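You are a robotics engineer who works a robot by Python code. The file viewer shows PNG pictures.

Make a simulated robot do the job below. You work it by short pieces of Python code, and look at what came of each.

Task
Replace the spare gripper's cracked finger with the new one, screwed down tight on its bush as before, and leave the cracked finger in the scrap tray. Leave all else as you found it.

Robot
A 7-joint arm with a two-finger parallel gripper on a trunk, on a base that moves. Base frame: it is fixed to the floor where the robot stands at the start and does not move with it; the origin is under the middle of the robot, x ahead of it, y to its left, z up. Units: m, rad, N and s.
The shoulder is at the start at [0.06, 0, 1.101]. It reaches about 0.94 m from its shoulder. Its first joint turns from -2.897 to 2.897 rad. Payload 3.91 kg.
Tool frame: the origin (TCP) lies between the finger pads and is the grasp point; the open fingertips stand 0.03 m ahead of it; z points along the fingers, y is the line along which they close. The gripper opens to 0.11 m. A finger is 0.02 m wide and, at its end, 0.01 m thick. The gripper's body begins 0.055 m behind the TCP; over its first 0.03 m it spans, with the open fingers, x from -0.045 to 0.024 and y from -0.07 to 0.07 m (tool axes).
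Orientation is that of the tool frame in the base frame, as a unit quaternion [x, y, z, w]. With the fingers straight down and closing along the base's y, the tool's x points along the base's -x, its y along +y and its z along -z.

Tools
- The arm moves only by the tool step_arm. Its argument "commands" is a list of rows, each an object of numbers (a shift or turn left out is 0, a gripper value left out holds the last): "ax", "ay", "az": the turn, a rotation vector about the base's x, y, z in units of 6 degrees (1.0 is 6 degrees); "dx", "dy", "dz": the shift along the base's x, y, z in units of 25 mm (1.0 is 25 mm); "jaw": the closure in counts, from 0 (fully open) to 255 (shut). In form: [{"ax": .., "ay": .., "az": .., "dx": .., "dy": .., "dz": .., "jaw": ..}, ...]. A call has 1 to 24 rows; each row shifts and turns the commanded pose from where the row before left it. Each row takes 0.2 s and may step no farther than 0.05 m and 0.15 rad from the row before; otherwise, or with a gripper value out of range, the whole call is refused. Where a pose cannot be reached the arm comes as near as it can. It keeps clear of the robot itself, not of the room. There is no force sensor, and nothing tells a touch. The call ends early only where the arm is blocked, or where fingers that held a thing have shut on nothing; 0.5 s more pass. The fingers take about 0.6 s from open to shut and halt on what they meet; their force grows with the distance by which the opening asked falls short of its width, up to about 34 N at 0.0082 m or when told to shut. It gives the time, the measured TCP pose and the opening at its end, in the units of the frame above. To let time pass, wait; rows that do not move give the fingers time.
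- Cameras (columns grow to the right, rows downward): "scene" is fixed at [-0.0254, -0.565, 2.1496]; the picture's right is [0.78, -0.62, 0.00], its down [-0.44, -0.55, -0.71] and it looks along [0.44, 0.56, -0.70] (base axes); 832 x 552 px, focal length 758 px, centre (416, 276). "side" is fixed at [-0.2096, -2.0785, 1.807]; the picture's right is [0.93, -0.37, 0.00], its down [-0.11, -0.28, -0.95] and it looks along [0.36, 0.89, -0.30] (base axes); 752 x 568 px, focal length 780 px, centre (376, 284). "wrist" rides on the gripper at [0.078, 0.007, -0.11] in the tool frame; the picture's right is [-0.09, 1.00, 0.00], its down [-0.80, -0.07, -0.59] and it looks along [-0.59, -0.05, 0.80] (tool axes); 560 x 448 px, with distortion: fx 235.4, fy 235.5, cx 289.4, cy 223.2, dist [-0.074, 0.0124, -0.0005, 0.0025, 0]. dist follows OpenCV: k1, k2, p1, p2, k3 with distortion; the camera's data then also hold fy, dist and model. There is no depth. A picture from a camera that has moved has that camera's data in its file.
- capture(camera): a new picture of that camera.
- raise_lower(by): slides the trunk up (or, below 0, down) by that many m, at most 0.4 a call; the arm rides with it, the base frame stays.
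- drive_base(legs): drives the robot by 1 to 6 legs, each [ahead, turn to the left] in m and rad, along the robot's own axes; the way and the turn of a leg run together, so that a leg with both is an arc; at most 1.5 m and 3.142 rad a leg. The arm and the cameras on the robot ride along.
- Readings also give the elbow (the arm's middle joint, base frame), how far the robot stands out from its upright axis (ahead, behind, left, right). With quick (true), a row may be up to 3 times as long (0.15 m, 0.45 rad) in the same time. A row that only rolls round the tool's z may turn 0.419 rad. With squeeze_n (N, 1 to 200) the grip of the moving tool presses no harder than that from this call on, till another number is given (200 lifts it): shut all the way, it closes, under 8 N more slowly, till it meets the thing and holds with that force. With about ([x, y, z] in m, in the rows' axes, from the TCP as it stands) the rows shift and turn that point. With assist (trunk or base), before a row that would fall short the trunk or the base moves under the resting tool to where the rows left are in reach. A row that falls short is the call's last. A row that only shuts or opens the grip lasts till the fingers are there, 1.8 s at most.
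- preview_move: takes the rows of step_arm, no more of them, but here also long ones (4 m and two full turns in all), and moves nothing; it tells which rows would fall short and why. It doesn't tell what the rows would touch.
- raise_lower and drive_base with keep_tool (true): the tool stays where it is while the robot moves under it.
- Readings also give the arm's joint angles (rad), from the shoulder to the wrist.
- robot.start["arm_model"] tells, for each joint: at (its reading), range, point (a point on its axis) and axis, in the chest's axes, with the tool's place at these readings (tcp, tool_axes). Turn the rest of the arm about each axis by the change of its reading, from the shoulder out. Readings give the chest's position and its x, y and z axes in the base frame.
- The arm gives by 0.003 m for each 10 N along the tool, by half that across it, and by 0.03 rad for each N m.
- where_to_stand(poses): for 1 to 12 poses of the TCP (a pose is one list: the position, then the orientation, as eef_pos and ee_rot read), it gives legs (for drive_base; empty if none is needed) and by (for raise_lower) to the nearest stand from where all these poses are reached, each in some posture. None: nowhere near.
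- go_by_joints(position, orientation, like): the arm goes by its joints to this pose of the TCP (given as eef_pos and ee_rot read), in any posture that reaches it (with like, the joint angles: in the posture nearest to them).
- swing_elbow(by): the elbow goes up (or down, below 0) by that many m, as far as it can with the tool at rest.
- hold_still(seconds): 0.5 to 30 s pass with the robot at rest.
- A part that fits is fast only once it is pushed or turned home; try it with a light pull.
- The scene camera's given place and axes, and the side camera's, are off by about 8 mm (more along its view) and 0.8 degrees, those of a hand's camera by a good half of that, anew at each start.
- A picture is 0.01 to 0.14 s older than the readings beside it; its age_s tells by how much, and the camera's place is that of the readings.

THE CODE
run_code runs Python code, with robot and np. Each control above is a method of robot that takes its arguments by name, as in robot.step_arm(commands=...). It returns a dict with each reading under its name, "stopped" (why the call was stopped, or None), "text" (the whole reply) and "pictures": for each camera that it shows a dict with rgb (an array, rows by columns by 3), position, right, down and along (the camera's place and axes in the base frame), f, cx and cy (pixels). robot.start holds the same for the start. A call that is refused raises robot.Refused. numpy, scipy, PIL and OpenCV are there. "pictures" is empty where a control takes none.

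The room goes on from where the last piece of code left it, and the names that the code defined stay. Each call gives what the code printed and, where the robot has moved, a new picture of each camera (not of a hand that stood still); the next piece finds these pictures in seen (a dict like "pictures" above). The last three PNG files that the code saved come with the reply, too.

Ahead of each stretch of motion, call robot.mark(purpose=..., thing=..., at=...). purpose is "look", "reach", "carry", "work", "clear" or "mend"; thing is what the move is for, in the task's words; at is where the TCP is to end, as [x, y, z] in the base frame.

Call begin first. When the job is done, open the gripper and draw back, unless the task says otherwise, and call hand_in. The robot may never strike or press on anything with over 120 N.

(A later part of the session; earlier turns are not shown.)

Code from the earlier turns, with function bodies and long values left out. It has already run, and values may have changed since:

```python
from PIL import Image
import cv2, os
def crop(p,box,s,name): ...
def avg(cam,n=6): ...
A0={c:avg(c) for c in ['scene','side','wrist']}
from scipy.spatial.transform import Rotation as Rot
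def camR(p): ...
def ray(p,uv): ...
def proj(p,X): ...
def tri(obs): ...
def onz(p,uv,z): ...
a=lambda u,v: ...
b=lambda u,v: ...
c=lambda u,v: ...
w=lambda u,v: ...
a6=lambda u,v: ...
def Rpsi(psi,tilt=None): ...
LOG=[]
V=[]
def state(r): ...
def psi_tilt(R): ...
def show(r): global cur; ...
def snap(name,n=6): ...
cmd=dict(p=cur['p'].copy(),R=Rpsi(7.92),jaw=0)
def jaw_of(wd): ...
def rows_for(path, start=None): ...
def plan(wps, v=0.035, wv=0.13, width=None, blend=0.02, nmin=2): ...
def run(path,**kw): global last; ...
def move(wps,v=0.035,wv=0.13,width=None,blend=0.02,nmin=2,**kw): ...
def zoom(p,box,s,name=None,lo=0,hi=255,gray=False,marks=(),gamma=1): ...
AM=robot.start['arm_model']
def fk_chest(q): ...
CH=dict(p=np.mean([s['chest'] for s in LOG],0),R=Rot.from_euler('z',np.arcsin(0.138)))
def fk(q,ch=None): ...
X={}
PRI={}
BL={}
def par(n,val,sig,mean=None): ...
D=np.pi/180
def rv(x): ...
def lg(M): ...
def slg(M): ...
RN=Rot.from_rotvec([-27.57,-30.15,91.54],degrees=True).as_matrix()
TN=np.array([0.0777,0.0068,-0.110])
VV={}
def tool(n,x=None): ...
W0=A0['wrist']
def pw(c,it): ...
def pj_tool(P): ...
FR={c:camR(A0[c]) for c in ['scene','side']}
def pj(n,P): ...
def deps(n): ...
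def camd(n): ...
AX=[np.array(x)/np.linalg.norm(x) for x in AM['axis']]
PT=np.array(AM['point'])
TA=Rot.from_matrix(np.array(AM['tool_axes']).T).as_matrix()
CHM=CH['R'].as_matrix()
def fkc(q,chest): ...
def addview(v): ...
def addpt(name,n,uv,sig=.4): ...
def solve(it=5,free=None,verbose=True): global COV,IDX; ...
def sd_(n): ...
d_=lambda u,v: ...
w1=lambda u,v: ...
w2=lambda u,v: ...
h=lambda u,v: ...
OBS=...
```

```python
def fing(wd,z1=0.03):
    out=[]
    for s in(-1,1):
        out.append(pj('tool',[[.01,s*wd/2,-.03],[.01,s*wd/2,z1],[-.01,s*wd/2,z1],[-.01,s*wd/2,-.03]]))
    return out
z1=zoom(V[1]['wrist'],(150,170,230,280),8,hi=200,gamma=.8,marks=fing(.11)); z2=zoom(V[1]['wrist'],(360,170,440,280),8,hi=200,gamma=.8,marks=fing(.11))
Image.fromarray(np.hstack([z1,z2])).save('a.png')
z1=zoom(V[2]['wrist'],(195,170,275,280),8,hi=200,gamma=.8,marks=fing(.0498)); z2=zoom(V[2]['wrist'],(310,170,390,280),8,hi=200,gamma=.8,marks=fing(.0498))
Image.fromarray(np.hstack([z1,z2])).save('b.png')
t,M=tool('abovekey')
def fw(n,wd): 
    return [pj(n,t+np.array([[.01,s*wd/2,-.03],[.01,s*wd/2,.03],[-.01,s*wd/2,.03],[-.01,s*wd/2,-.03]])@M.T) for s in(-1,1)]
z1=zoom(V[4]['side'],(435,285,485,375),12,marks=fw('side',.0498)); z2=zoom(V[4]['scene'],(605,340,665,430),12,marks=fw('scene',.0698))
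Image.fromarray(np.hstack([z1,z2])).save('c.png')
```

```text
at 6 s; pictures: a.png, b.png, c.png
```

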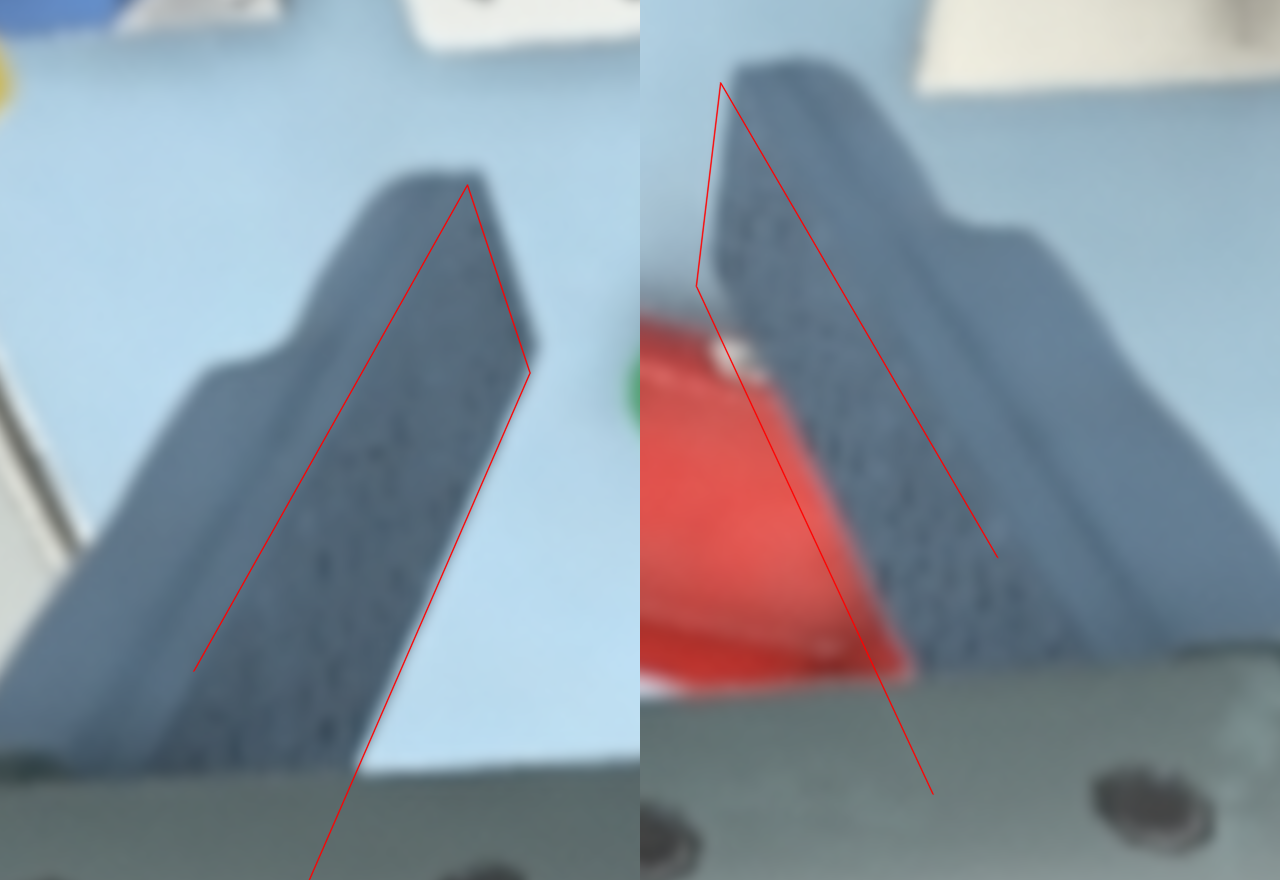

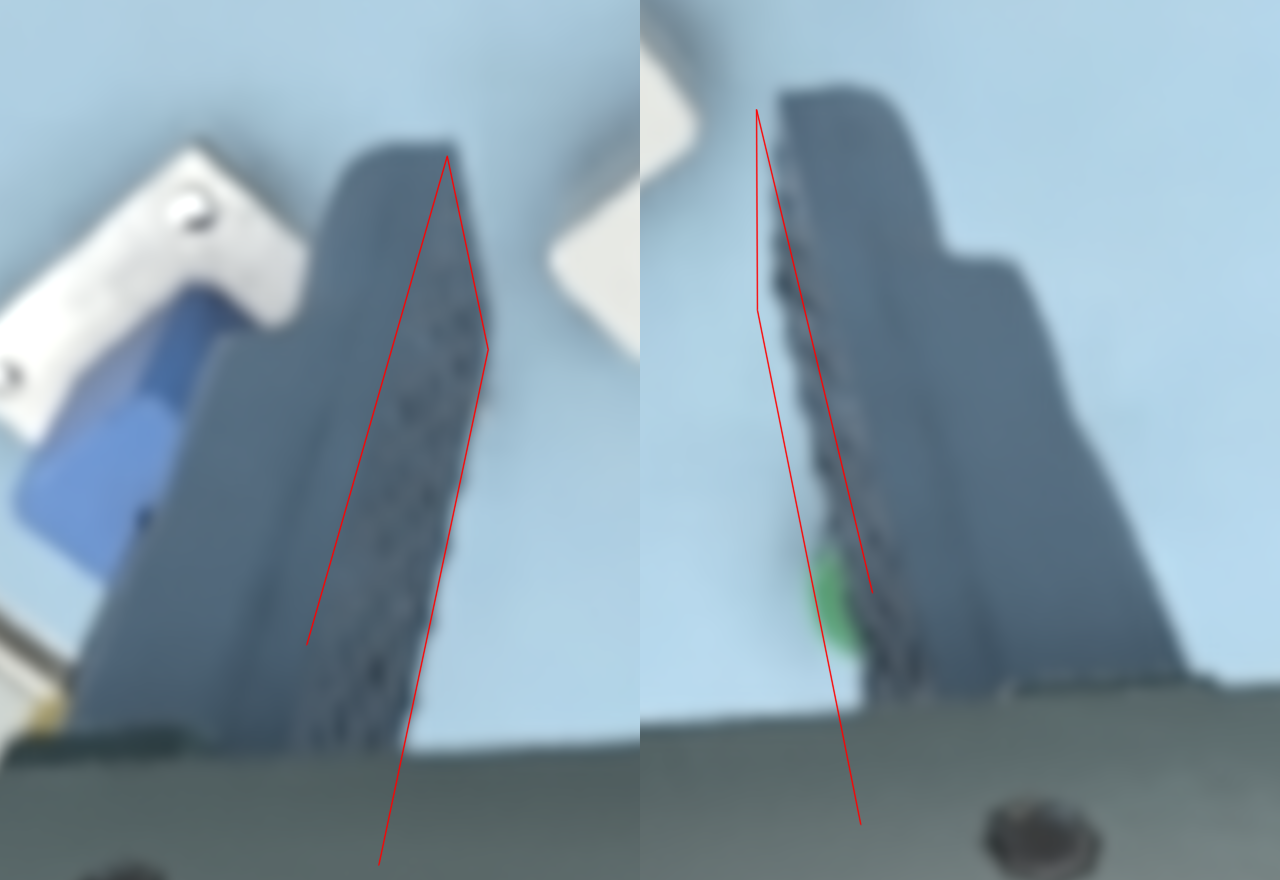

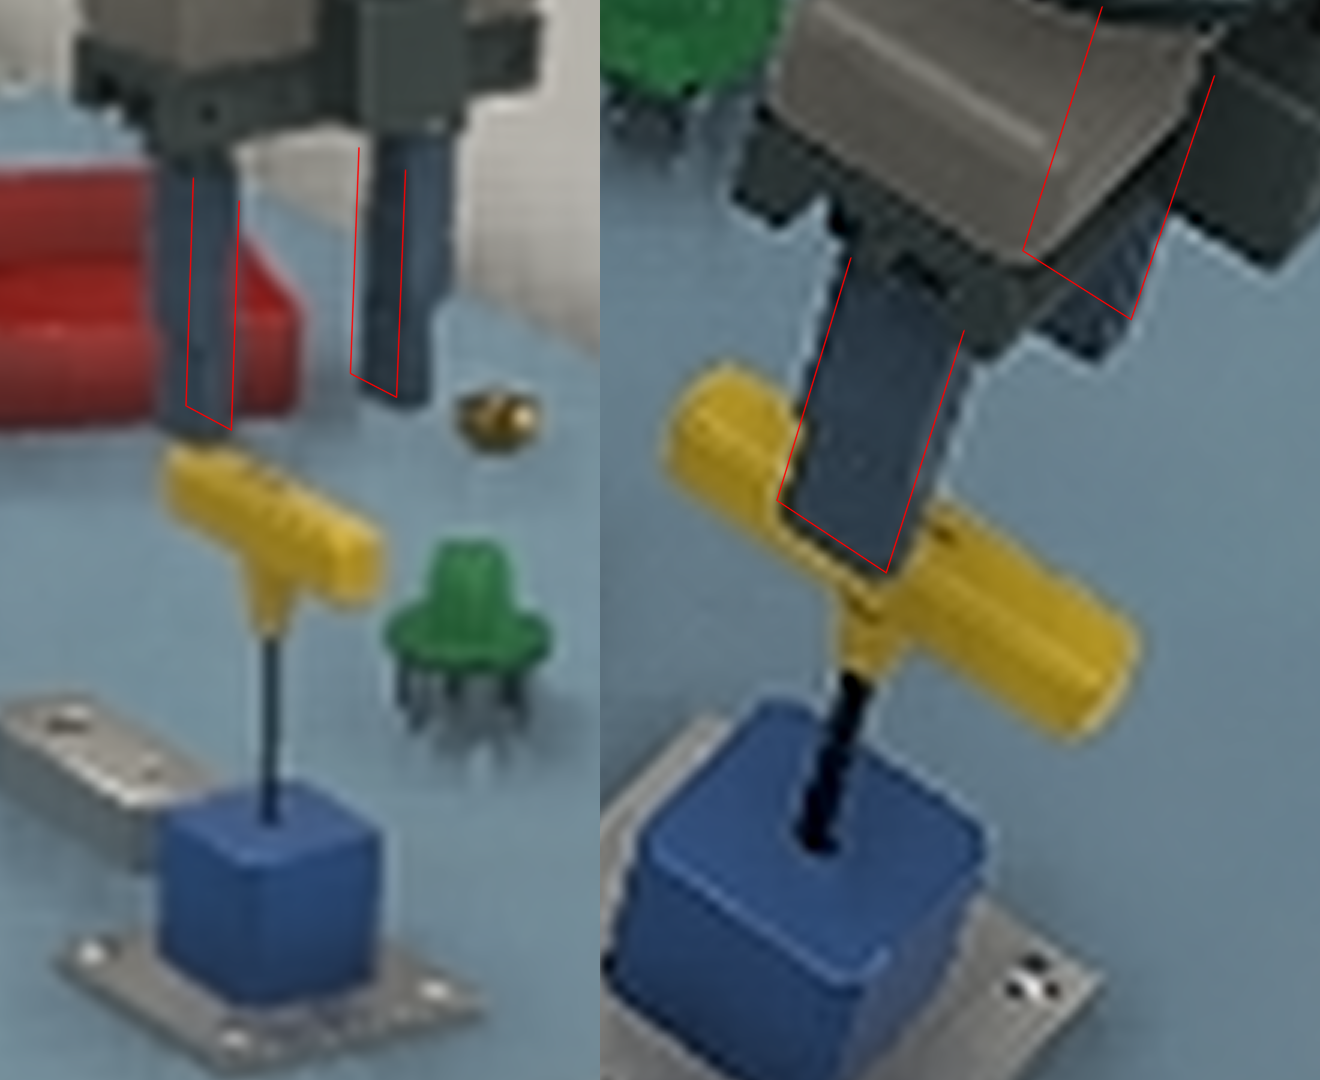

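```python
from scipy.ndimage import map_coordinates, gaussian_filter1d
ED={}
def img(n): return V[1][n]['f32'] if n in FR else VV[n]['wrist']['f32']
def hull_in(pts,poly,m=1.5):
    hl=cv2.convexHull(np.array(poly,np.float32)); return np.array([cv2.pointPolygonTest(hl,(float(x),float(y)),True)>-m for x,y in pts])
def boxp(x0,x1,y0,y1,z0,z1): return np.array([[x,y,z] for x in(x0,x1) for y in(y0,y1) for z in(z0,z1)])
def grip_mask(n,uv):
    wd=VV[n]['st']['w']/2
    m=hull_in(uv,[(133,264),(455,249),(480,298),(528,400),(500,448),(90,448),(68,400),(110,305)],3)
    for s in(-1,1):
        m|=hull_in(uv,pj('tool',np.r_[boxp(-.01,.01,s*wd,s*(wd+.011),-.04,.03),boxp(-.011,.011,s*wd,s*(wd+.018),-.04,.006)]),3)
    return m
def measure(im,uv,nr,srch,thr,mode=None):
    s=np.arange(-srch-1.5,srch+1.51,.125); pts=uv[:,None]+nr[:,None]*s[None,:,None]-.5
    x0,y0=np.maximum(0,pts.reshape(-1,2).min(0)-6).astype(int); x1,y1=(pts.reshape(-1,2).max(0)+7).astype(int)
    pr=np.stack([map_coordinates(im[y0:y1,x0:x1,k],[pts[...,1]-y0,pts[...,0]-x0],order=3,mode='nearest') for k in range(3)],-1)
    gr=gaussian_filter1d(pr,3,axis=1,order=1)*8
    g=np.linalg.norm(gr,axis=2) if mode is None else gr@(np.array(mode)/np.linalg.norm(mode))
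    out=np.full(len(uv),np.nan); ok=np.abs(s)<=srch
    for i in range(len(uv)):
        gi=g[i]; pk=np.where(ok[1:-1]&(gi[1:-1]>=gi[:-2])&(gi[1:-1]>gi[2:]))[0]+1
        if len(pk)==0: continue
        j=pk[np.argmax(gi[pk])]
        if gi[j]<thr: continue
        out[i]=s[j]+.125*.5*(gi[j-1]-gi[j+1])/(gi[j-1]-2*gi[j]+gi[j+1])
    return out
def addedge(key,n,fn,ds,mode=None,occ=(),im=None,sig=.2,thr=10,bias=None,neff=12,mask=True,sel=None):
    if bias and bias not in X: par(bias,[0.],.25)
    ED[key+'@'+n]=dict(n=n,fn=fn,ds=ds,mode=mode,occ=occ,im=im,sig=sig,thr=thr,bias=bias,neff=neff,mask=mask,sel=sel)
def remeasure(srch=1.5,keys=None):
    for key,e in ED.items():
        if keys is not None and not any(k in key for k in keys): continue
        n=e['n']; P,T=e['fn'](); uv=pj(n,P); tg=pj(n,P+T*1e-4)-uv; tg/=np.linalg.norm(tg,axis=1)[:,None]; nr=np.c_[-tg[:,1],tg[:,0]]
        im=e['im'] if e['im'] is not None else img(n); cd=camd(n); dv=P-cd['position']
        ok=(uv[:,0]>4)&(uv[:,1]>4)&(uv[:,0]<im.shape[1]-4)&(uv[:,1]<im.shape[0]-4)&(dv@cd['along']>.45*np.linalg.norm(dv,axis=1))
        if n in VV and e['mask']: ok&=~grip_mask(n,uv)
        for o in list(e['occ'])+(VV[n].get('occ',[]) if n in VV and e['mask'] else []): 
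            o=o() if callable(o) else np.array(o); ok&=~hull_in(uv,pj(n,o) if o.shape[1]==3 else o,2)
        if e['sel'] is not None: ok&=e['sel'](P,T,cd)
        BL.pop('e_'+key,None); e['tgt']=np.zeros((0,2))
        if ok.sum()<2: continue
        ii=np.where(ok)[0]; d=measure(im,uv[ii],nr[ii],srch,e['thr'],e['mode']); ii=ii[~np.isnan(d)]; d=d[~np.isnan(d)]
        if len(ii)<2: continue
        e['tgt']=uv[ii]+nr[ii]*d[:,None]
        def f(e=e,ii=ii,nr=nr[ii],tgt=e['tgt']):
            return (((pj(e['n'],e['fn']()[0][ii])-tgt)*nr).sum(1)+(X[e['bias']][0] if e['bias'] else 0))/e['sig']
        BL['e_'+key]=(f,e['ds']+deps(n)+([e['bias']] if e['bias'] else []),1.5,min(1,e['neff']/len(ii)))
def segs(*ss,m=12):
    P=[];T=[]
    for a_,b_ in ss:
        a_,b_=np.array(a_,float),np.array(b_,float); P.append(a_+np.linspace(0,1,m)[:,None]*(b_-a_)); T.append(np.tile((b_-a_)/np.linalg.norm(b_-a_),(m,1)))
    return np.vstack(P),np.vstack(T)
def Rz(t): return np.array([[np.cos(t),-np.sin(t),0],[np.sin(t),np.cos(t),0],[0,0,1]])
def rect(c3,yaw,hx,hy,ins=.003,m=14):
    P,T=segs(([hx,-hy+ins,0],[hx,hy-ins,0]),([hx-ins,hy,0],[-hx+ins,hy,0]),([-hx,hy-ins,0],[-hx,-hy+ins,0]),([-hx+ins,-hy,0],[hx-ins,-hy,0]),m=m); M=Rz(yaw); return P@M.T+c3,T@M.T
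def circ(c3,r,m=28):
    t=np.arange(m)*2*np.pi/m; return np.c_[np.cos(t),np.sin(t),0*t]*r+c3,np.c_[-np.sin(t),np.cos(t),0*t]
def cyl(c3,r,z0,z1): return np.r_[circ([c3[0],c3[1],z0],r,12)[0],circ([c3[0],c3[1],z1],r,12)[0]]
def far(P,T,cd,lim=-.05):   # silhouette side of a top face
    nn=np.c_[T[:,1],-T[:,0]]; dv=P-cd['position']; return (nn*dv[:,:2]).sum(1)/np.linalg.norm(dv,axis=1)>lim
par('yaw',[6.7*D],1); par('kp',[.841,-.125,.852,.039,.039],.05); par('gp',[.717,.152,.852,.048,.068],.05); par('pk',[.8567,-.0019,.866,.015,.038,.02,.0062,.0033],.05)
yaw=lambda:X['yaw'][0]
loc=lambda n,P:(np.atleast_2d(P)@Rz(yaw()).T+np.r_[X[n][:2],0])
keyocc=[lambda:loc('kp',boxp(-.022,.022,-.022,.022,.852,.897)),lambda:loc('kp',boxp(-.012,.007,-.041,.041,.962,.988)),lambda:loc('kp',boxp(-.007,.005,-.005,.005,.89,.97))]
gocc=[lambda:loc('gp',boxp(-.024,.024,-.06,.06,.852,.93)),lambda:loc('gp',boxp(-.016,.016,-.064,.064,.92,.955)),lambda:loc('gp',boxp(-.012,.012,-.024,.024,.93,1.004))]
par('mat',[.567,.05,.848,-.29,.5],.1); par('ring',[.843,.1865,.8574,.016,.011],.05); par('bring',[.7959,-.3464,.853,.027,.017],.05)
def world_edges(n,key_in=True,extra=()):
    b_='w' if n in VV else n; sg=.2 if n in VV else .3; oc=(keyocc if key_in else keyocc[:1])+gocc+list(extra)
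    addedge('kp',n,lambda:rect(X['kp'][:3],yaw(),*X['kp'][3:]),['kp','yaw'],mode=[-1,-.5,0],occ=oc,bias='bp'+b_,sig=sg)
    addedge('gp',n,lambda:rect(X['gp'][:3],yaw(),*X['gp'][3:],m=20),['gp','yaw'],mode=[-1,-.5,0],occ=oc,bias='bp'+b_,sig=sg)
    addedge('pk',n,lambda:rect(X['pk'][:3],yaw(),*X['pk'][3:5],ins=.007),['pk','yaw'],mode=[-1,-.5,0],occ=oc,bias='bp'+b_,sig=sg)
    addedge('pB',n,lambda:circ(loc('pk',[0,X['pk'][5],X['pk'][2]]),X['pk'][6]),['pk','yaw'],mode=[1,1,1],occ=oc,bias='bh'+b_,sig=sg,neff=6)
    addedge('pS',n,lambda:circ(loc('pk',[0,-X['pk'][5],X['pk'][2]]),X['pk'][7]),['pk','yaw'],mode=[1,1,1],occ=oc,bias='bh'+b_,sig=sg,neff=4)
    addedge('ringo',n,lambda:circ(X['ring'][:3],X['ring'][3]),['ring'],mode=[-1,-1,-1],occ=oc,bias='br'+b_,sig=sg,neff=6)
    addedge('ringi',n,lambda:circ(X['ring'][:3],X['ring'][4]),['ring'],mode=[1,1,1],occ=oc,bias='bh'+b_,sig=sg,neff=6)
for n in ['drive','way1','way2','abovekey','scene','side']: world_edges(n)
addedge('gp','start',ED['gp@drive']['fn'],['gp','yaw'],mode=[-1,-.5,0],occ=gocc,bias='bpw')
par('fing',[.01,.03,0],[.0003,.0003,.0003])
def fedges(wd):
    hw,z,g=X['fing']; y=wd/2+g
    return segs(([-hw,y,-.005],[-hw,y,z-.004]),([-hw+.003,y,z],[hw-.002,y,z]),([hw,y+.001,z],[hw,y+.005,z]),([-hw,-y,z-.004],[-hw,-y,-.005]),([hw-.002,-y,z],[-hw+.003,-y,z]),([hw,-y-.005,z],[hw,-y-.001,z]),m=10)
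for n in ['start','drive','way1','way2','abovekey']:
    addedge('fing'+n,'tool',lambda n=n:fedges(VV[n]['st']['w']),['fing'],im=img(n),bias='bf',neff=10)
# fingertip corners as a start
for nm,P,uv in [('a',[.01,-.055,.03],(150+483/8,170+170/8)),('b',[.01,.055,.03],(360+94/8,170+66/8)),('c',[.01,-.0249,.03],(195+457/8,170+140/8)),('d',[.01,.0249,.03],(310+138/8,170+91/8))]:
    BL['ft'+nm]=(lambda P=P,uv=uv:(pj('tool',P)[0]-uv)/.6,deps('tool'),0)
solve(3)
for s_ in (3,2,1.2): remeasure(s_); solve(3)
def report(ns):
    for n in ns: print(n,(X[n]*1e3).round(2),(sd_(n)*1e3).round(2))
def erep(keys=None):
    print({k[2:]:(len(bl[0]()),round(float(np.mean(bl[0]()))*ED[k[2:]]['sig'],2),round(float(np.std(bl[0]()))*ED[k[2:]]['sig'],2)) for k,bl in BL.items() if k[:2]=='e_' and (keys is None or any(x in k for x in keys))})
report([n for n in X if n!='kin']); erep()
```

```text
cost 87.4 N 238
cost 278.2 N 566
cost 253.7 N 566
cost 241.3 N 566
he [ 5.49  1.38 -3.61  8.11 -2.38  3.58] [0.29 0.24 0.43 1.44 1.95 1.04]
nom [-0.3  -0.06 -0.03 -0.04 -0.11  0.21] [0.25 0.25 0.25 1.04 1.06 1.05]
scene [-1.59 -3.78  0.14  5.49  4.37 -2.49] [3.75 4.11 3.75 2.33 2.31 1.74]
side [ 0.74  4.32 -3.73 -0.74 -3.01  2.28] [6.53 5.97 7.05 2.35 3.15 2.31]
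intr [  -0.7  -145.06  201.34] [  1.58 337.31 411.49]
fs [-0.19  0.52] [1.91 1.85]
v_start [-0.1  -0.38  0.12 -0.45 -2.1   0.71] [0.44 0.41 0.46 1.24 1.22 1.23]
v_drive [ 0.51 -0.48  0.4   0.38 -0.29  0.24] [0.34 0.34 0.34 0.99 1.05 0.92]
v_way1 [-0.14  0.21  0.03  1.41  1.92  0.78] [0.28 0.28 0.3  0.95 1.01 0.91]
v_way2 [ 0.53  0.   -0.43 -0.68  0.33 -1.51] [0.3  0.3  0.32 1.02 1.01 0.99]
v_abovekey [ 0.3  -0.57  0.06 -0.07  0.71 -0.47] [0.35 0.34 0.35 1.1  1.08 1.05]
p_gbNR [683.04  86.73 856.23] [0.46 0.44 1.06]
p_gbFR [764.37  96.22 856.68] [0.52 0.46 1.13]
p_gbFL [750.94 218.95 852.75] [0.63 1.11 2.74]
p_screwR [722.51 106.88 959.78] [0.37 0.36 1.07]
p_screwL [711.84 198.27 960.19] [0.55 0.61 1.28]
p_pS [858.14 -22.16 869.2 ] [0.46 0.43 0.97]
p_pB [853.44  17.67 869.08] [0.54 0.44 1.1 ]
p_kb1 [805.63 -97.87 855.67] [0.43 0.49 0.94]
p_kb2 [ 813.23 -159.28  855.57] [0.47 0.59 0.96]
p_kb3 [ 874.4  -152.33  856.85] [0.57 0.62 1.09]
p_kb4 [867.34 -90.86 855.58] [0.59 0.66 1.89]
p_nut1 [770.27 294.63 859.48] [1.08 1.35 2.58]
p_nut2 [1091.45  214.58  860.79] [2.46 1.16 2.38]
p_t1 [830.11 139.38 852.69] [0.89 0.61 1.9 ]
p_t2 [886.82 197.8  852.78] [1.48 1.02 2.59]
p_t3 [808.61 219.58 848.08] [1.11 1.29 3.3 ]
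p_tring [841.88 185.4  861.5 ] [1.08 0.84 2.21]
p_green [980.01  26.8  897.11] [0.95 0.54 1.27]
p_bluering [ 795.22 -346.32  855.45] [0.66 0.92 1.09]
p_keyhole [ 840.07 -125.05  897.61] [0.51 0.59 0.99]
p_keytop [ 837.01 -124.79  988.35] [0.38 0.55 0.78]
p_newhole [575.83 250.67 853.83] [1.01 1.17 1.91]
p_newtop [601.4  266.26 912.02] [1.11 1.26 1.88]
yaw [116.99] [1.54]
kp [ 840.47 -125.27  854.61   39.91   40.08] [0.44 0.49 0.84 0.19 0.22]
gp [717.36 152.61 853.92  49.89  69.99] [0.43 0.45 0.88 0.18 0.22]
pk [856.39  -2.49 867.87  16.    39.96  20.03   6.56   3.77] [0.43 0.39 0.82 0.16 0.17 0.09 0.16 0.18]
mat [ 567.   50.  848. -290.  500.] [100. 100. 100. 100. 100.]
ring [842.69 185.4  860.68  17.62  12.74] [0.57 0.54 1.05 0.25 0.18]
bring [ 795.9 -346.4  853.    27.    17. ] [50. 50. 50. 50. 50.]
bpw [75.59] [90.36]
bhw [-429.1] [111.17]
brw [158.69] [164.02]
bpscene [22.94] [82.46]
bhscene [-133.99] [96.59]
brscene [-60.43] [137.05]
bpside [-218.08] [72.44]
bhside [-49.19] [86.4]
brside [118.32] [139.35]
fing [ 9.69 30.45  0.57] [0.1  0.25 0.14]
bf [161.09] [198.45]
{'kp@drive': (39, 0.05, 0.13), 'gp@drive': (53, -0.02, 0.11), 'pk@drive': (56, -0.06, 0.13), 'pB@drive': (28, 0.06, 0.09), 'pS@drive': (28, -0.08, 0.11), 'ringo@drive': (28, -0.05, 0.17), 'ringi@drive': (28, 0.11, 0.18), 'kp@way1': (20, -0.04, 0.12), 'gp@way1': (46, -0.02, 0.12), 'pk@way1': (56, -0.09, 0.13), 'pB@way1': (28, 0.01, 0.13), 'pS@way1': (28, 0.21, 0.1), 'ringo@way1': (28, 0.02, 0.2), 'ringi@way1': (28, -0.04, 0.2), 'kp@way2': (38, 0.0, 0.13), 'pk@way2': (56, 0.09, 0.17), 'pB@way2': (28, -0.08, 0.18), 'pS@way2': (28, -0.09, 0.13), 'kp@scene': (45, 0.03, 0.22), 'gp@scene': (49, 0.0, 0.13), 'pk@scene': (56, -0.0, 0.16), 'pB@scene': (28, 0.09, 0.15), 'pS@scene': (28, -0.0, 0.23), 'ringo@scene':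 (28, 0.01, 0.18), 'ringi@scene': (28, -0.06, 0.17), 'kp@side': (27, 0.01, 0.29), 'gp@side': (30, -0.03, 0.24), 'pk@side': (29, 0.26, 0.38), 'pB@side': (28, 0.02, 0.15), 'pS@side': (26, -0.25, 0.35), 'ringo@side': (13, 0.06, 0.49), 'ringi@side': (25, -0.01, 0.56), 'gp@start': (35, 0.11, 0.17), 'fingstart@tool': (60, 0.0, 0.12), 'fingdrive@tool': (59, 0.06, 0.14), 'fingway1@tool': (59, -0.01, 0.19), 'fingway2@tool': (59, -0.03, 0.18), 'fingabovekey@tool': (58, -0.05, 0.18)}
at 6 s; pictures: none, as the robot has not moved
```

```python
import inspect
def remeasure(srch=1.5,keys=None):
    for key,e in ED.items():
        if keys is not None and not any(k in key for k in keys): continue
        if e.get('prep'): e['fn']=e['prep']()
        n=e['n']; P,T=e['fn'](); uv=pj(n,P); tg=pj(n,P+T*1e-4)-uv; tg/=np.linalg.norm(tg,axis=1)[:,None]; nr=np.c_[-tg[:,1],tg[:,0]]
        im=e['im'] if e['im'] is not None else img(n); cd=camd(n); dv=P-cd['position']
        ok=(uv[:,0]>4)&(uv[:,1]>4)&(uv[:,0]<im.shape[1]-4)&(uv[:,1]<im.shape[0]-4)&(dv@cd['along']>.45*np.linalg.norm(dv,axis=1))
        if n in VV and e['mask']: ok&=~grip_mask(n,uv)
        for o in list(e['occ'])+(VV[n].get('occ',[]) if n in VV and e['mask'] is True else []): 
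            o=o() if callable(o) else np.array(o)
            if o.shape[1]==3:
                d=o-cd['position']; o=o[d@cd['along']>.4*np.linalg.norm(d,axis=1)]
                if len(o)<3: continue
                o=pj(n,o)
            ok&=~hull_in(uv,o,e.get('mg',2))
        if e['sel'] is not None: ok&=e['sel'](P,T,cd)
        BL.pop('e_'+key,None); e['tgt']=np.zeros((0,2))
        if ok.sum()<2: continue
        ii=np.where(ok)[0]; d=measure(im,uv[ii],nr[ii],srch,e['thr'],e['mode']); ii=ii[~np.isnan(d)]; d=d[~np.isnan(d)]
        if len(ii)<2: continue
        e['tgt']=uv[ii]+nr[ii]*d[:,None]
        def f(e=e,ii=ii,nr=nr[ii],tgt=e['tgt']):
            return (((pj(e['n'],e['fn']()[0][ii])-tgt)*nr).sum(1)+(X[e['bias']][0] if e['bias'] else 0))/e['sig']
        BL['e_'+key]=(f,e['ds']+deps(n)+([e['bias']] if e['bias'] else []),1.5,min(1,e['neff']/len(ii)))
def addsil(key,n,vf,ds,step=1.0,**kw):
    # silhouette of a convex body; the normal points outward
    def prep():
        uv=pj(n,vf()); hi=cv2.convexHull(uv.astype(np.float32),returnPoints=False,clockwise=True)[:,0]; hj=np.roll(hi,-1)
        L=np.linalg.norm(uv[hj]-uv[hi],axis=1); C=np.r_[0,np.cumsum(L)]; s=np.arange(0,C[-1],max(step,C[-1]/150)); k=np.searchsorted(C,s,side='right')-1; fr=((s-C[k])/L[k])[:,None]
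        def fn():
            Q=vf(); T=Q[hj[k]]-Q[hi[k]]; return Q[hi[k]]+fr*T,T/np.linalg.norm(T,axis=1)[:,None]
        return fn
    addedge(key,n,None,ds,**kw); ED[key+'@'+n]['prep']=prep
def rmedge(sub):
    for k in [k for k in ED if sub in k]: ED.pop(k); BL.pop('e_'+k,None)
def overlay(n,box,s,keys,name=None,pic=None,extra=(),**kw):
    pic=pic or (V[1][n] if n in FR else VV[n]['wrist']); z=zoom(pic,box,s,marks=extra,**kw); b0=np.round(box[:2])
    for k,e in ED.items():
        if e['n']==n and any(x in k for x in keys):
            for q in (pj(n,e['fn']()[0])-b0)*s-.5: cv2.circle(z,tuple(int(round(t)) for t in q),1,(255,0,0),-1)
            for q in (e['tgt']-b0)*s-.5: cv2.circle(z,tuple(int(round(t)) for t in q),1,(0,255,0),-1)
    if name: Image.fromarray(z).save(name)
    return z
def around(n,P,hw,hh=None):
    u=pj(n,P)[0].round(); hh=hh or hw; return (u[0]-hw,u[1]-hh,u[0]+hw,u[1]+hh)
def sheet(ims,name,cols=3):
    H=max(i.shape[0] for i in ims);W=max(i.shape[1] for i in ims); cols=min(cols,len(ims)); rows=-(-len(ims)//cols); o=np.zeros((rows*H,cols*W,3),np.uint8)
    for k,i in enumerate(ims): o[k//cols*H:k//cols*H+i.shape[0],k%cols*W:k%cols*W+i.shape[1]]=i
    Image.fromarray(o).save(name)
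OCT=np.array([[np.cos(p_)*np.cos(t),np.cos(p_)*np.sin(t),np.sin(p_)] for p_ in np.linspace(0,np.pi/2,6)[:-1] for t in np.linspace(0,np.pi/2,6)]+[[0,0,1]])
SG=boxp(-1,1,-1,1,-1,1)
def rbox(hx,hy,hz,r): return (SG[:,None]*(np.array([hx-r,hy-r,hz-r])+r*OCT)[None]).reshape(-1,3)
# key frame: origin at handle centre, z up, y along the handle
par('ksh',[.008,.04,.01,.004,.0027],[.002,.002,.002,.002,.0003]); par('k0',[.837,-.125,.978,0,-.03,yaw()],[.05]*3+[.2]*3)
def kpose(n): x=X[n]; return x[:3], Rz(x[5])@rv([x[3],x[4],0])
def kw_(n,P): t,M=kpose(n); return np.atleast_2d(P)@M.T+t
def shaft(t,M,cd,z0,z1,m=16):
    a_,b_=t+M[:,2]*z0,t+M[:,2]*z1; s=np.cross(M[:,2],a_-cd['position']); s*=X['ksh'][4]/np.linalg.norm(s); return segs((a_+s,b_+s),(b_-s,a_-s),m=m)
for n in ['drive','way2','abovekey','scene','side']:
    b_='w' if n in VV else n
    addsil('k0h',n,lambda:kw_('k0',rbox(*X['ksh'][:4])),['k0','ksh'],mode=[-1,-.4,1],occ=[] if n in('way2','abovekey') else [lambda:kw_('k0',cyl([0,0],.007,-.03,-.008))],bias='by'+b_,sig=.3,neff=25)
    if n in ['drive','scene','side']: addedge('k0s',n,lambda n=n:shaft(*kpose('k0'),camd(n),-.037,-.074),['k0','ksh'],mode=[1,1,1],bias='bs'+b_,sig=.25,occ=[lambda:kw_('k0',rbox(*X['ksh'][:4]))])
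# bush + screw: x,y, bush top z, bush r, bush h, head r, head h
par('scr',[.7225,.107],.01); par('scl',[.712,.198],.01); par('bsh',[.954,.011,.008,.005,.006],[.01,.002,.003,.0005,.0005])
fingocc=[lambda:loc('gp',boxp(-.011,.011,-.023,-.014,.94,1.004)),lambda:loc('gp',boxp(-.011,.011,.014,.023,.94,1.004))]
def screw_edges(n,k,im=None):
    b_='w' if n in VV else n; B=X['bsh']
    addsil('head'+k,n,lambda:np.r_[circ([*X[k],B[0]],B[3],36)[0],circ([*X[k],B[0]+B[4]],B[3],36)[0]],[k,'bsh'],mode=[1,.7,0],bias='bk'+b_,sig=.25,neff=8,im=im,step=.7)
    addsil('bush'+k,n,lambda:np.r_[circ([*X[k],B[0]],B[1],48)[0],circ([*X[k],B[0]-B[2]],B[1],48)[0]],[k,'bsh'],mode=[-1,0,1],bias='bb'+b_,sig=.35,neff=10,thr=6,im=im,occ=[lambda:cyl(X[k],.0045,B[0],B[0]+B[4])])
for n in ['drive','way1','scene','side']:
    for k in ['scr','scl']:
        if (n,k) not in [('way1','scl'),('side','scl')]: screw_edges(n,k)
for s_ in (3,2,1.2): remeasure(s_); solve(2)
report(['he','yaw','kp','gp','pk','k0','ksh','scr','scl','bsh','v_abovekey']); erep(['k0','scr','scl','abovekey'])
print('shaft at holder top',kw_('k0',[0,0,-.08]),'low',kw_('k0',[0,0,-.11]))
sheet([overlay(n,around(n,[.84,-.125,.95],hw),430/2/hw,['k0']) for n,hw in [('drive',43),('way2',43),('abovekey',72),('scene',43),('side',21.5)]],'a.png')
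sheet([overlay(n,around(n,[*X['scr'],.955],hw),600/2/hw,['scr']) for n,hw in [('drive',15),('way1',25),('scene',12),('side',10)]],'b.png',2)
```

```text
cost 395.6 N 863
cost 359.7 N 862
cost 341.9 N 861
he [ 5.32  1.44 -3.6   8.64 -1.53  3.75] [0.25 0.22 0.42 1.33 1.78 0.98]
yaw [116.88] [1.45]
kp [ 840.41 -125.46  854.2    39.89   40.04] [0.41 0.46 0.78 0.15 0.17]
gp [717.2  152.59 853.94  49.87  69.95] [0.41 0.43 0.82 0.15 0.2 ]
pk [856.34  -2.55 867.59  15.95  39.98  20.03   6.55   3.75] [0.4  0.37 0.75 0.11 0.13 0.08 0.15 0.14]
k0 [ 837.3  -125.22  977.92   -2.9   -26.44  116.45] [0.34 0.45 0.63 3.25 2.71 2.23]
ksh [ 8.42 40.   10.51  5.6   2.44] [0.13 0.23 0.31 0.38 0.21]
scr [722.79 106.85] [0.33 0.31]
scl [712.09 198.68] [0.39 0.43]
bsh [954.71   9.7    5.68   4.92   5.42] [0.78 0.16 0.63 0.13 0.41]
v_abovekey [ 0.18 -0.7   0.02 -0.08  0.56 -0.15] [0.33 0.33 0.33 1.08 1.03 0.99]
{'kp@abovekey': (45, 0.03, 0.12), 'pk@abovekey': (29, 0.02, 0.14), 'pS@abovekey': (26, -0.0, 0.34), 'fingabovekey@tool': (58, -0.06, 0.18), 'k0h@drive': (100, 0.04, 0.18), 'k0s@drive': (29, 0.02, 0.08), 'k0h@way2': (118, 0.03, 0.24), 'k0h@abovekey': (145, -0.05, 0.25), 'k0h@scene': (92, 0.01, 0.13), 'k0s@scene': (32, 0.01, 0.18), 'k0h@side': (41, 0.02, 0.13), 'k0s@side': (32, 0.01, 0.04), 'headscr@drive': (36, 0.13, 0.14), 'bushscr@drive': (48, -0.08, 0.33), 'headscl@drive': (37, 0.12, 0.15), 'bushscl@drive': (49, 0.1, 0.25), 'headscr@way1': (68, -0.11, 0.1), 'bushscr@way1': (91, -0.02, 0.16), 'headscr@scene': (25, 0.06, 0.11), 'bushscr@scene': (20, 0.19, 0.39), 'headscl@scene': (24, -0.06, 0.19), 'bushscl@scene': (20, -0.12, 0.45), 'headscr@side': (15, -0.03, 0.23), 'bushscr@side': (8, -0.06, 0.43)}
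shaft at holder top [[ 0.8394 -0.1252  0.8979]] low [[ 0.8402 -0.1252  0.868 ]]
at 6 s; pictures: a.png, b.png
```

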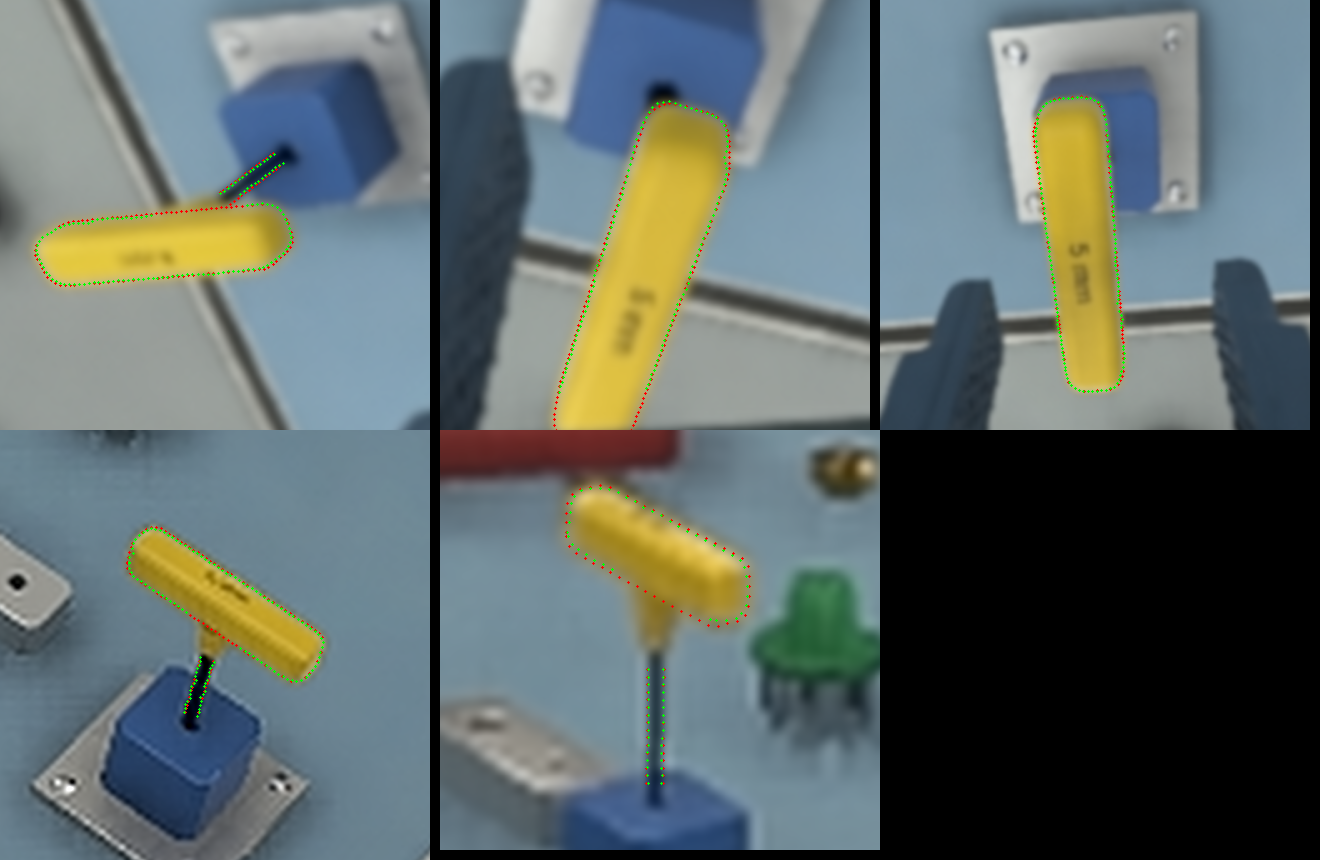

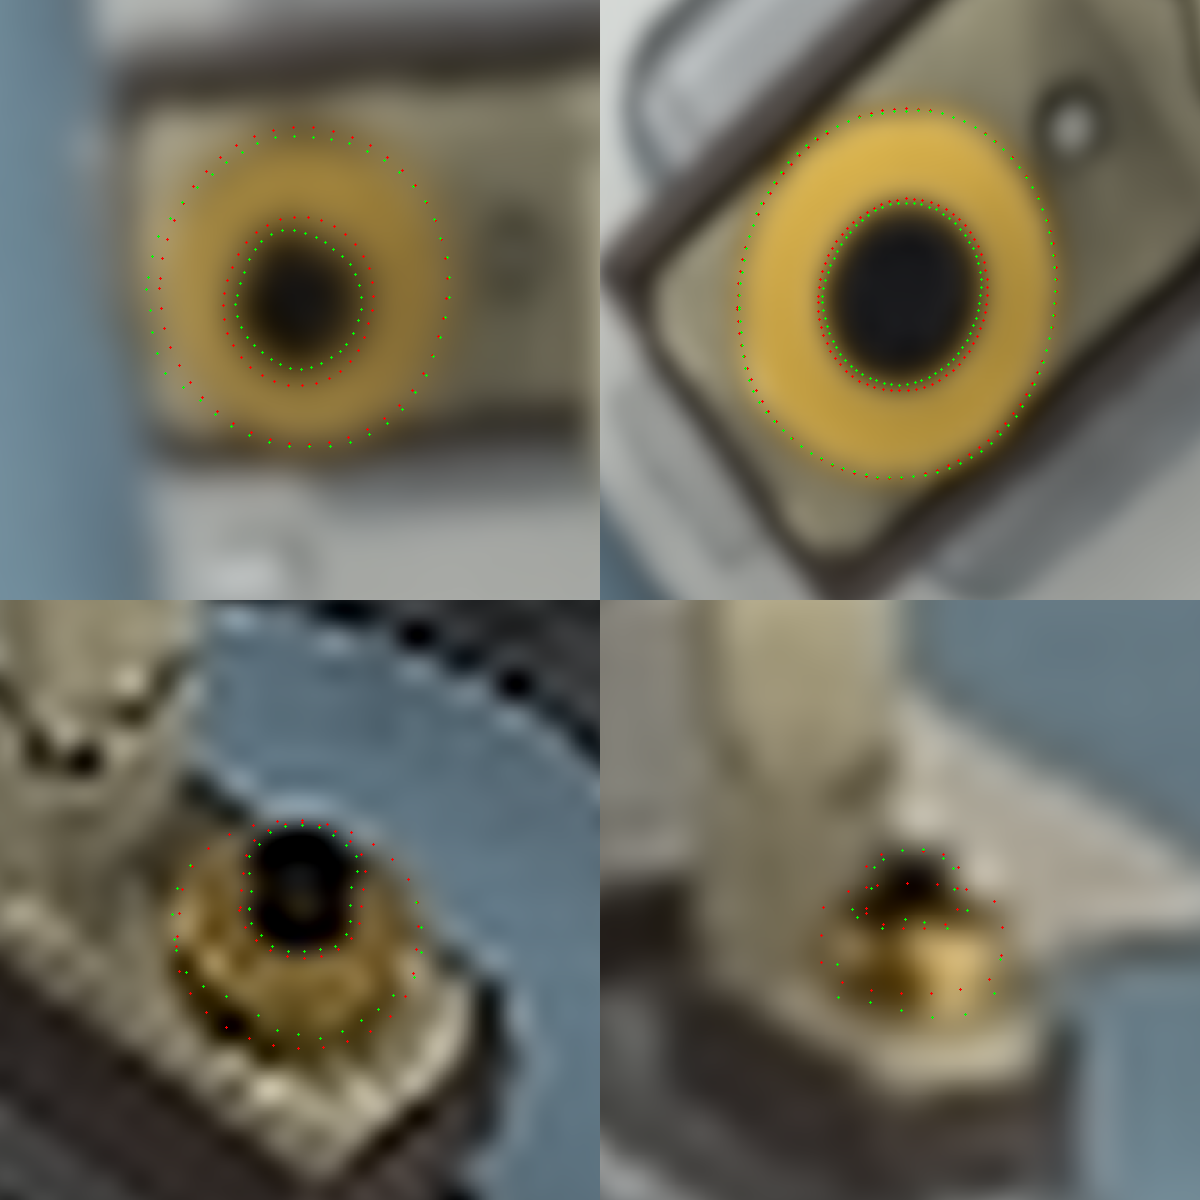

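```python
def look(name,n=10,key_in=False,extra=(),occ=None,full=False,world=True):
    v=snap(name,n); v['cmd']=dict(cmd)
    if occ: v['occ']=occ
    addview(v); solve(2,['v_'+name],False)
    if world:
        world_edges(name,key_in,extra)
        for s_ in(2,1.2): remeasure(s_,['@'+name]); solve(2,['v_'+name],False)
    if full: solve(2)
    rep(name); return v
def rep(name):
    t,M=tool(name); ps,tl=psi_tilt(Rot.from_matrix(M)); v=VV[name]; pf,Rf=fkc(v['st']['q'],v['st']['chest'])
    print(name,'true',t.round(4),'psi %.2f'%ps,'lean',tl.round(2),'true-cmd',((t-v['cmd']['p'])*1e3).round(2),(lg(M@v['cmd']['R'].as_matrix().T)/D).round(2),'true-fk',((t-pf)*1e3).round(2),(lg(M@Rf.T)/D).round(2))
move([([0.8397,-0.1249,1.01],Rpsi(-83.3)),([0.8397,-0.1249,0.9605],Rpsi(-83.3))],v=0.02,width=0.036)
v=look('atkey',key_in=True); erep(['@atkey'])
zoom(v['wrist'],(200,60,380,280),5,'a.png');
```

```text
t 7.9 p [ 0.8401 -0.1246  0.9632] psi -83.35 z-lean [-0.25  0.07] w 0.0361 q [ 0.103  0.637 -0.457  1.791  0.375  0.803  0.846] stop None
   err mm [0.4 0.3 2.7] rot deg [ 0.07  0.25 -0.05]
atkey true [ 0.84   -0.1251  0.9623] psi -83.34 lean [-0.11  0.07] true-cmd [ 0.33 -0.25  1.82] [ 0.07  0.11 -0.04] true-fk [-0.57 -0.49 -0.13] [-0.02  0.13 -0.07]
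{'kp@atkey': (35, -0.03, 0.17), 'pk@atkey': (25, 0.04, 0.36), 'pS@atkey': (23, -0.1, 0.33)}
at 8 s; pictures: scene, wrist, side, a.png
```

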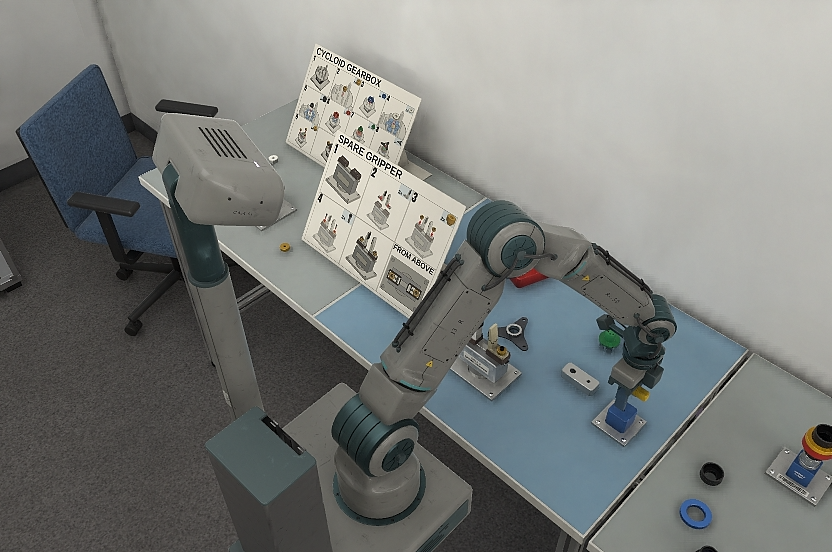

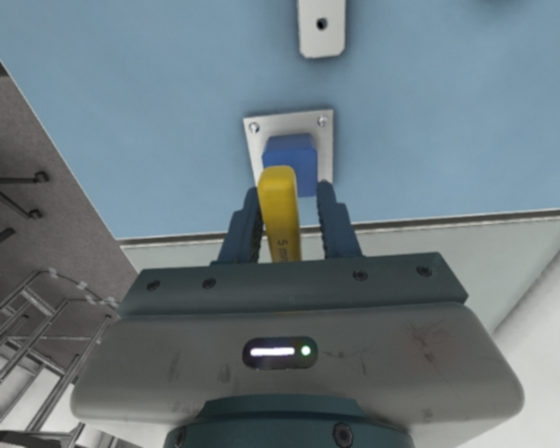

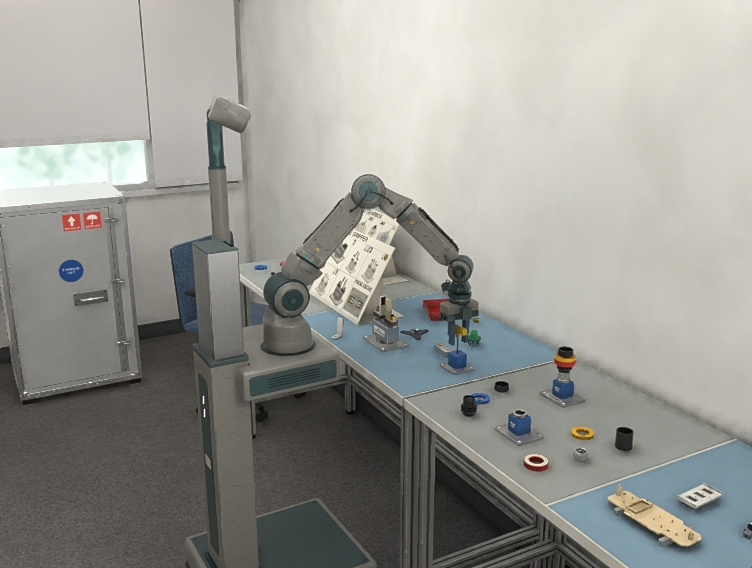

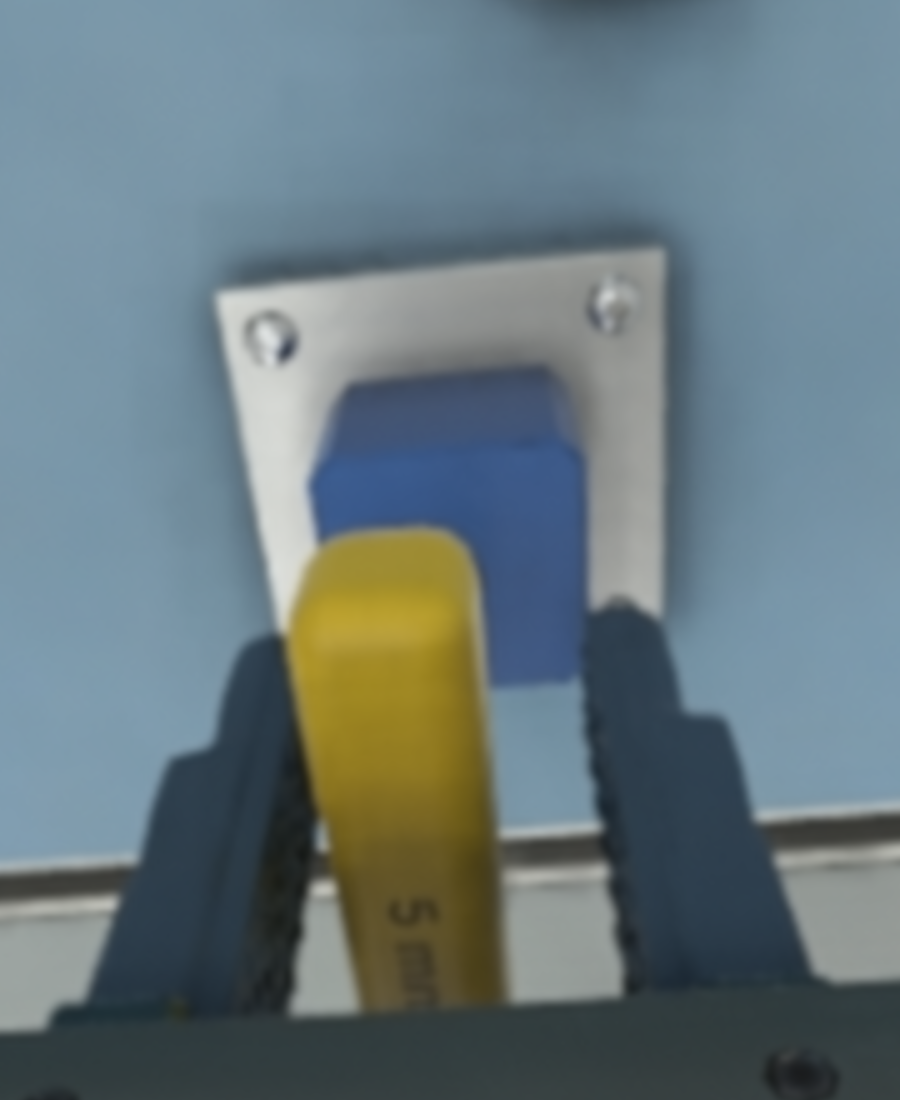

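```python
def grip(wd,**kw): return run([(cmd['p'],cmd['R'],jaw_of(wd))],**kw)
grip(0)
keyocc[1]=keyocc[1]
kh=lambda n:(lambda:tool(n)[0]+boxp(-.042,.042,-.009,.009,-.028,-.004)@tool(n)[1].T)
v=look('keygrip',occ=[kh('keygrip')]); erep(['@keygrip'])
zoom(v['wrist'],(200,60,380,280),5,'a.png');
```

```text
t 8.4 p [ 0.8402 -0.1245  0.9631] psi -83.35 z-lean [-0.25  0.07] w 0.0162 q [ 0.103  0.637 -0.457  1.791  0.375  0.803  0.846] stop None
   err mm [0.5 0.4 2.6] rot deg [ 0.07  0.25 -0.05]
keygrip true [ 0.8399 -0.1248  0.9621] psi -83.30 lean [-0.13  0.07] true-cmd [0.17 0.07 1.6 ] [ 0.07  0.13 -0.  ] true-fk [-0.73 -0.27 -0.35] [-0.02  0.14 -0.04]
{'kp@keygrip': (40, -0.08, 0.2), 'pk@keygrip': (25, -0.03, 0.28), 'pS@keygrip': (18, -0.26, 0.4)}
at 8 s; pictures: scene, wrist, side, a.png
```

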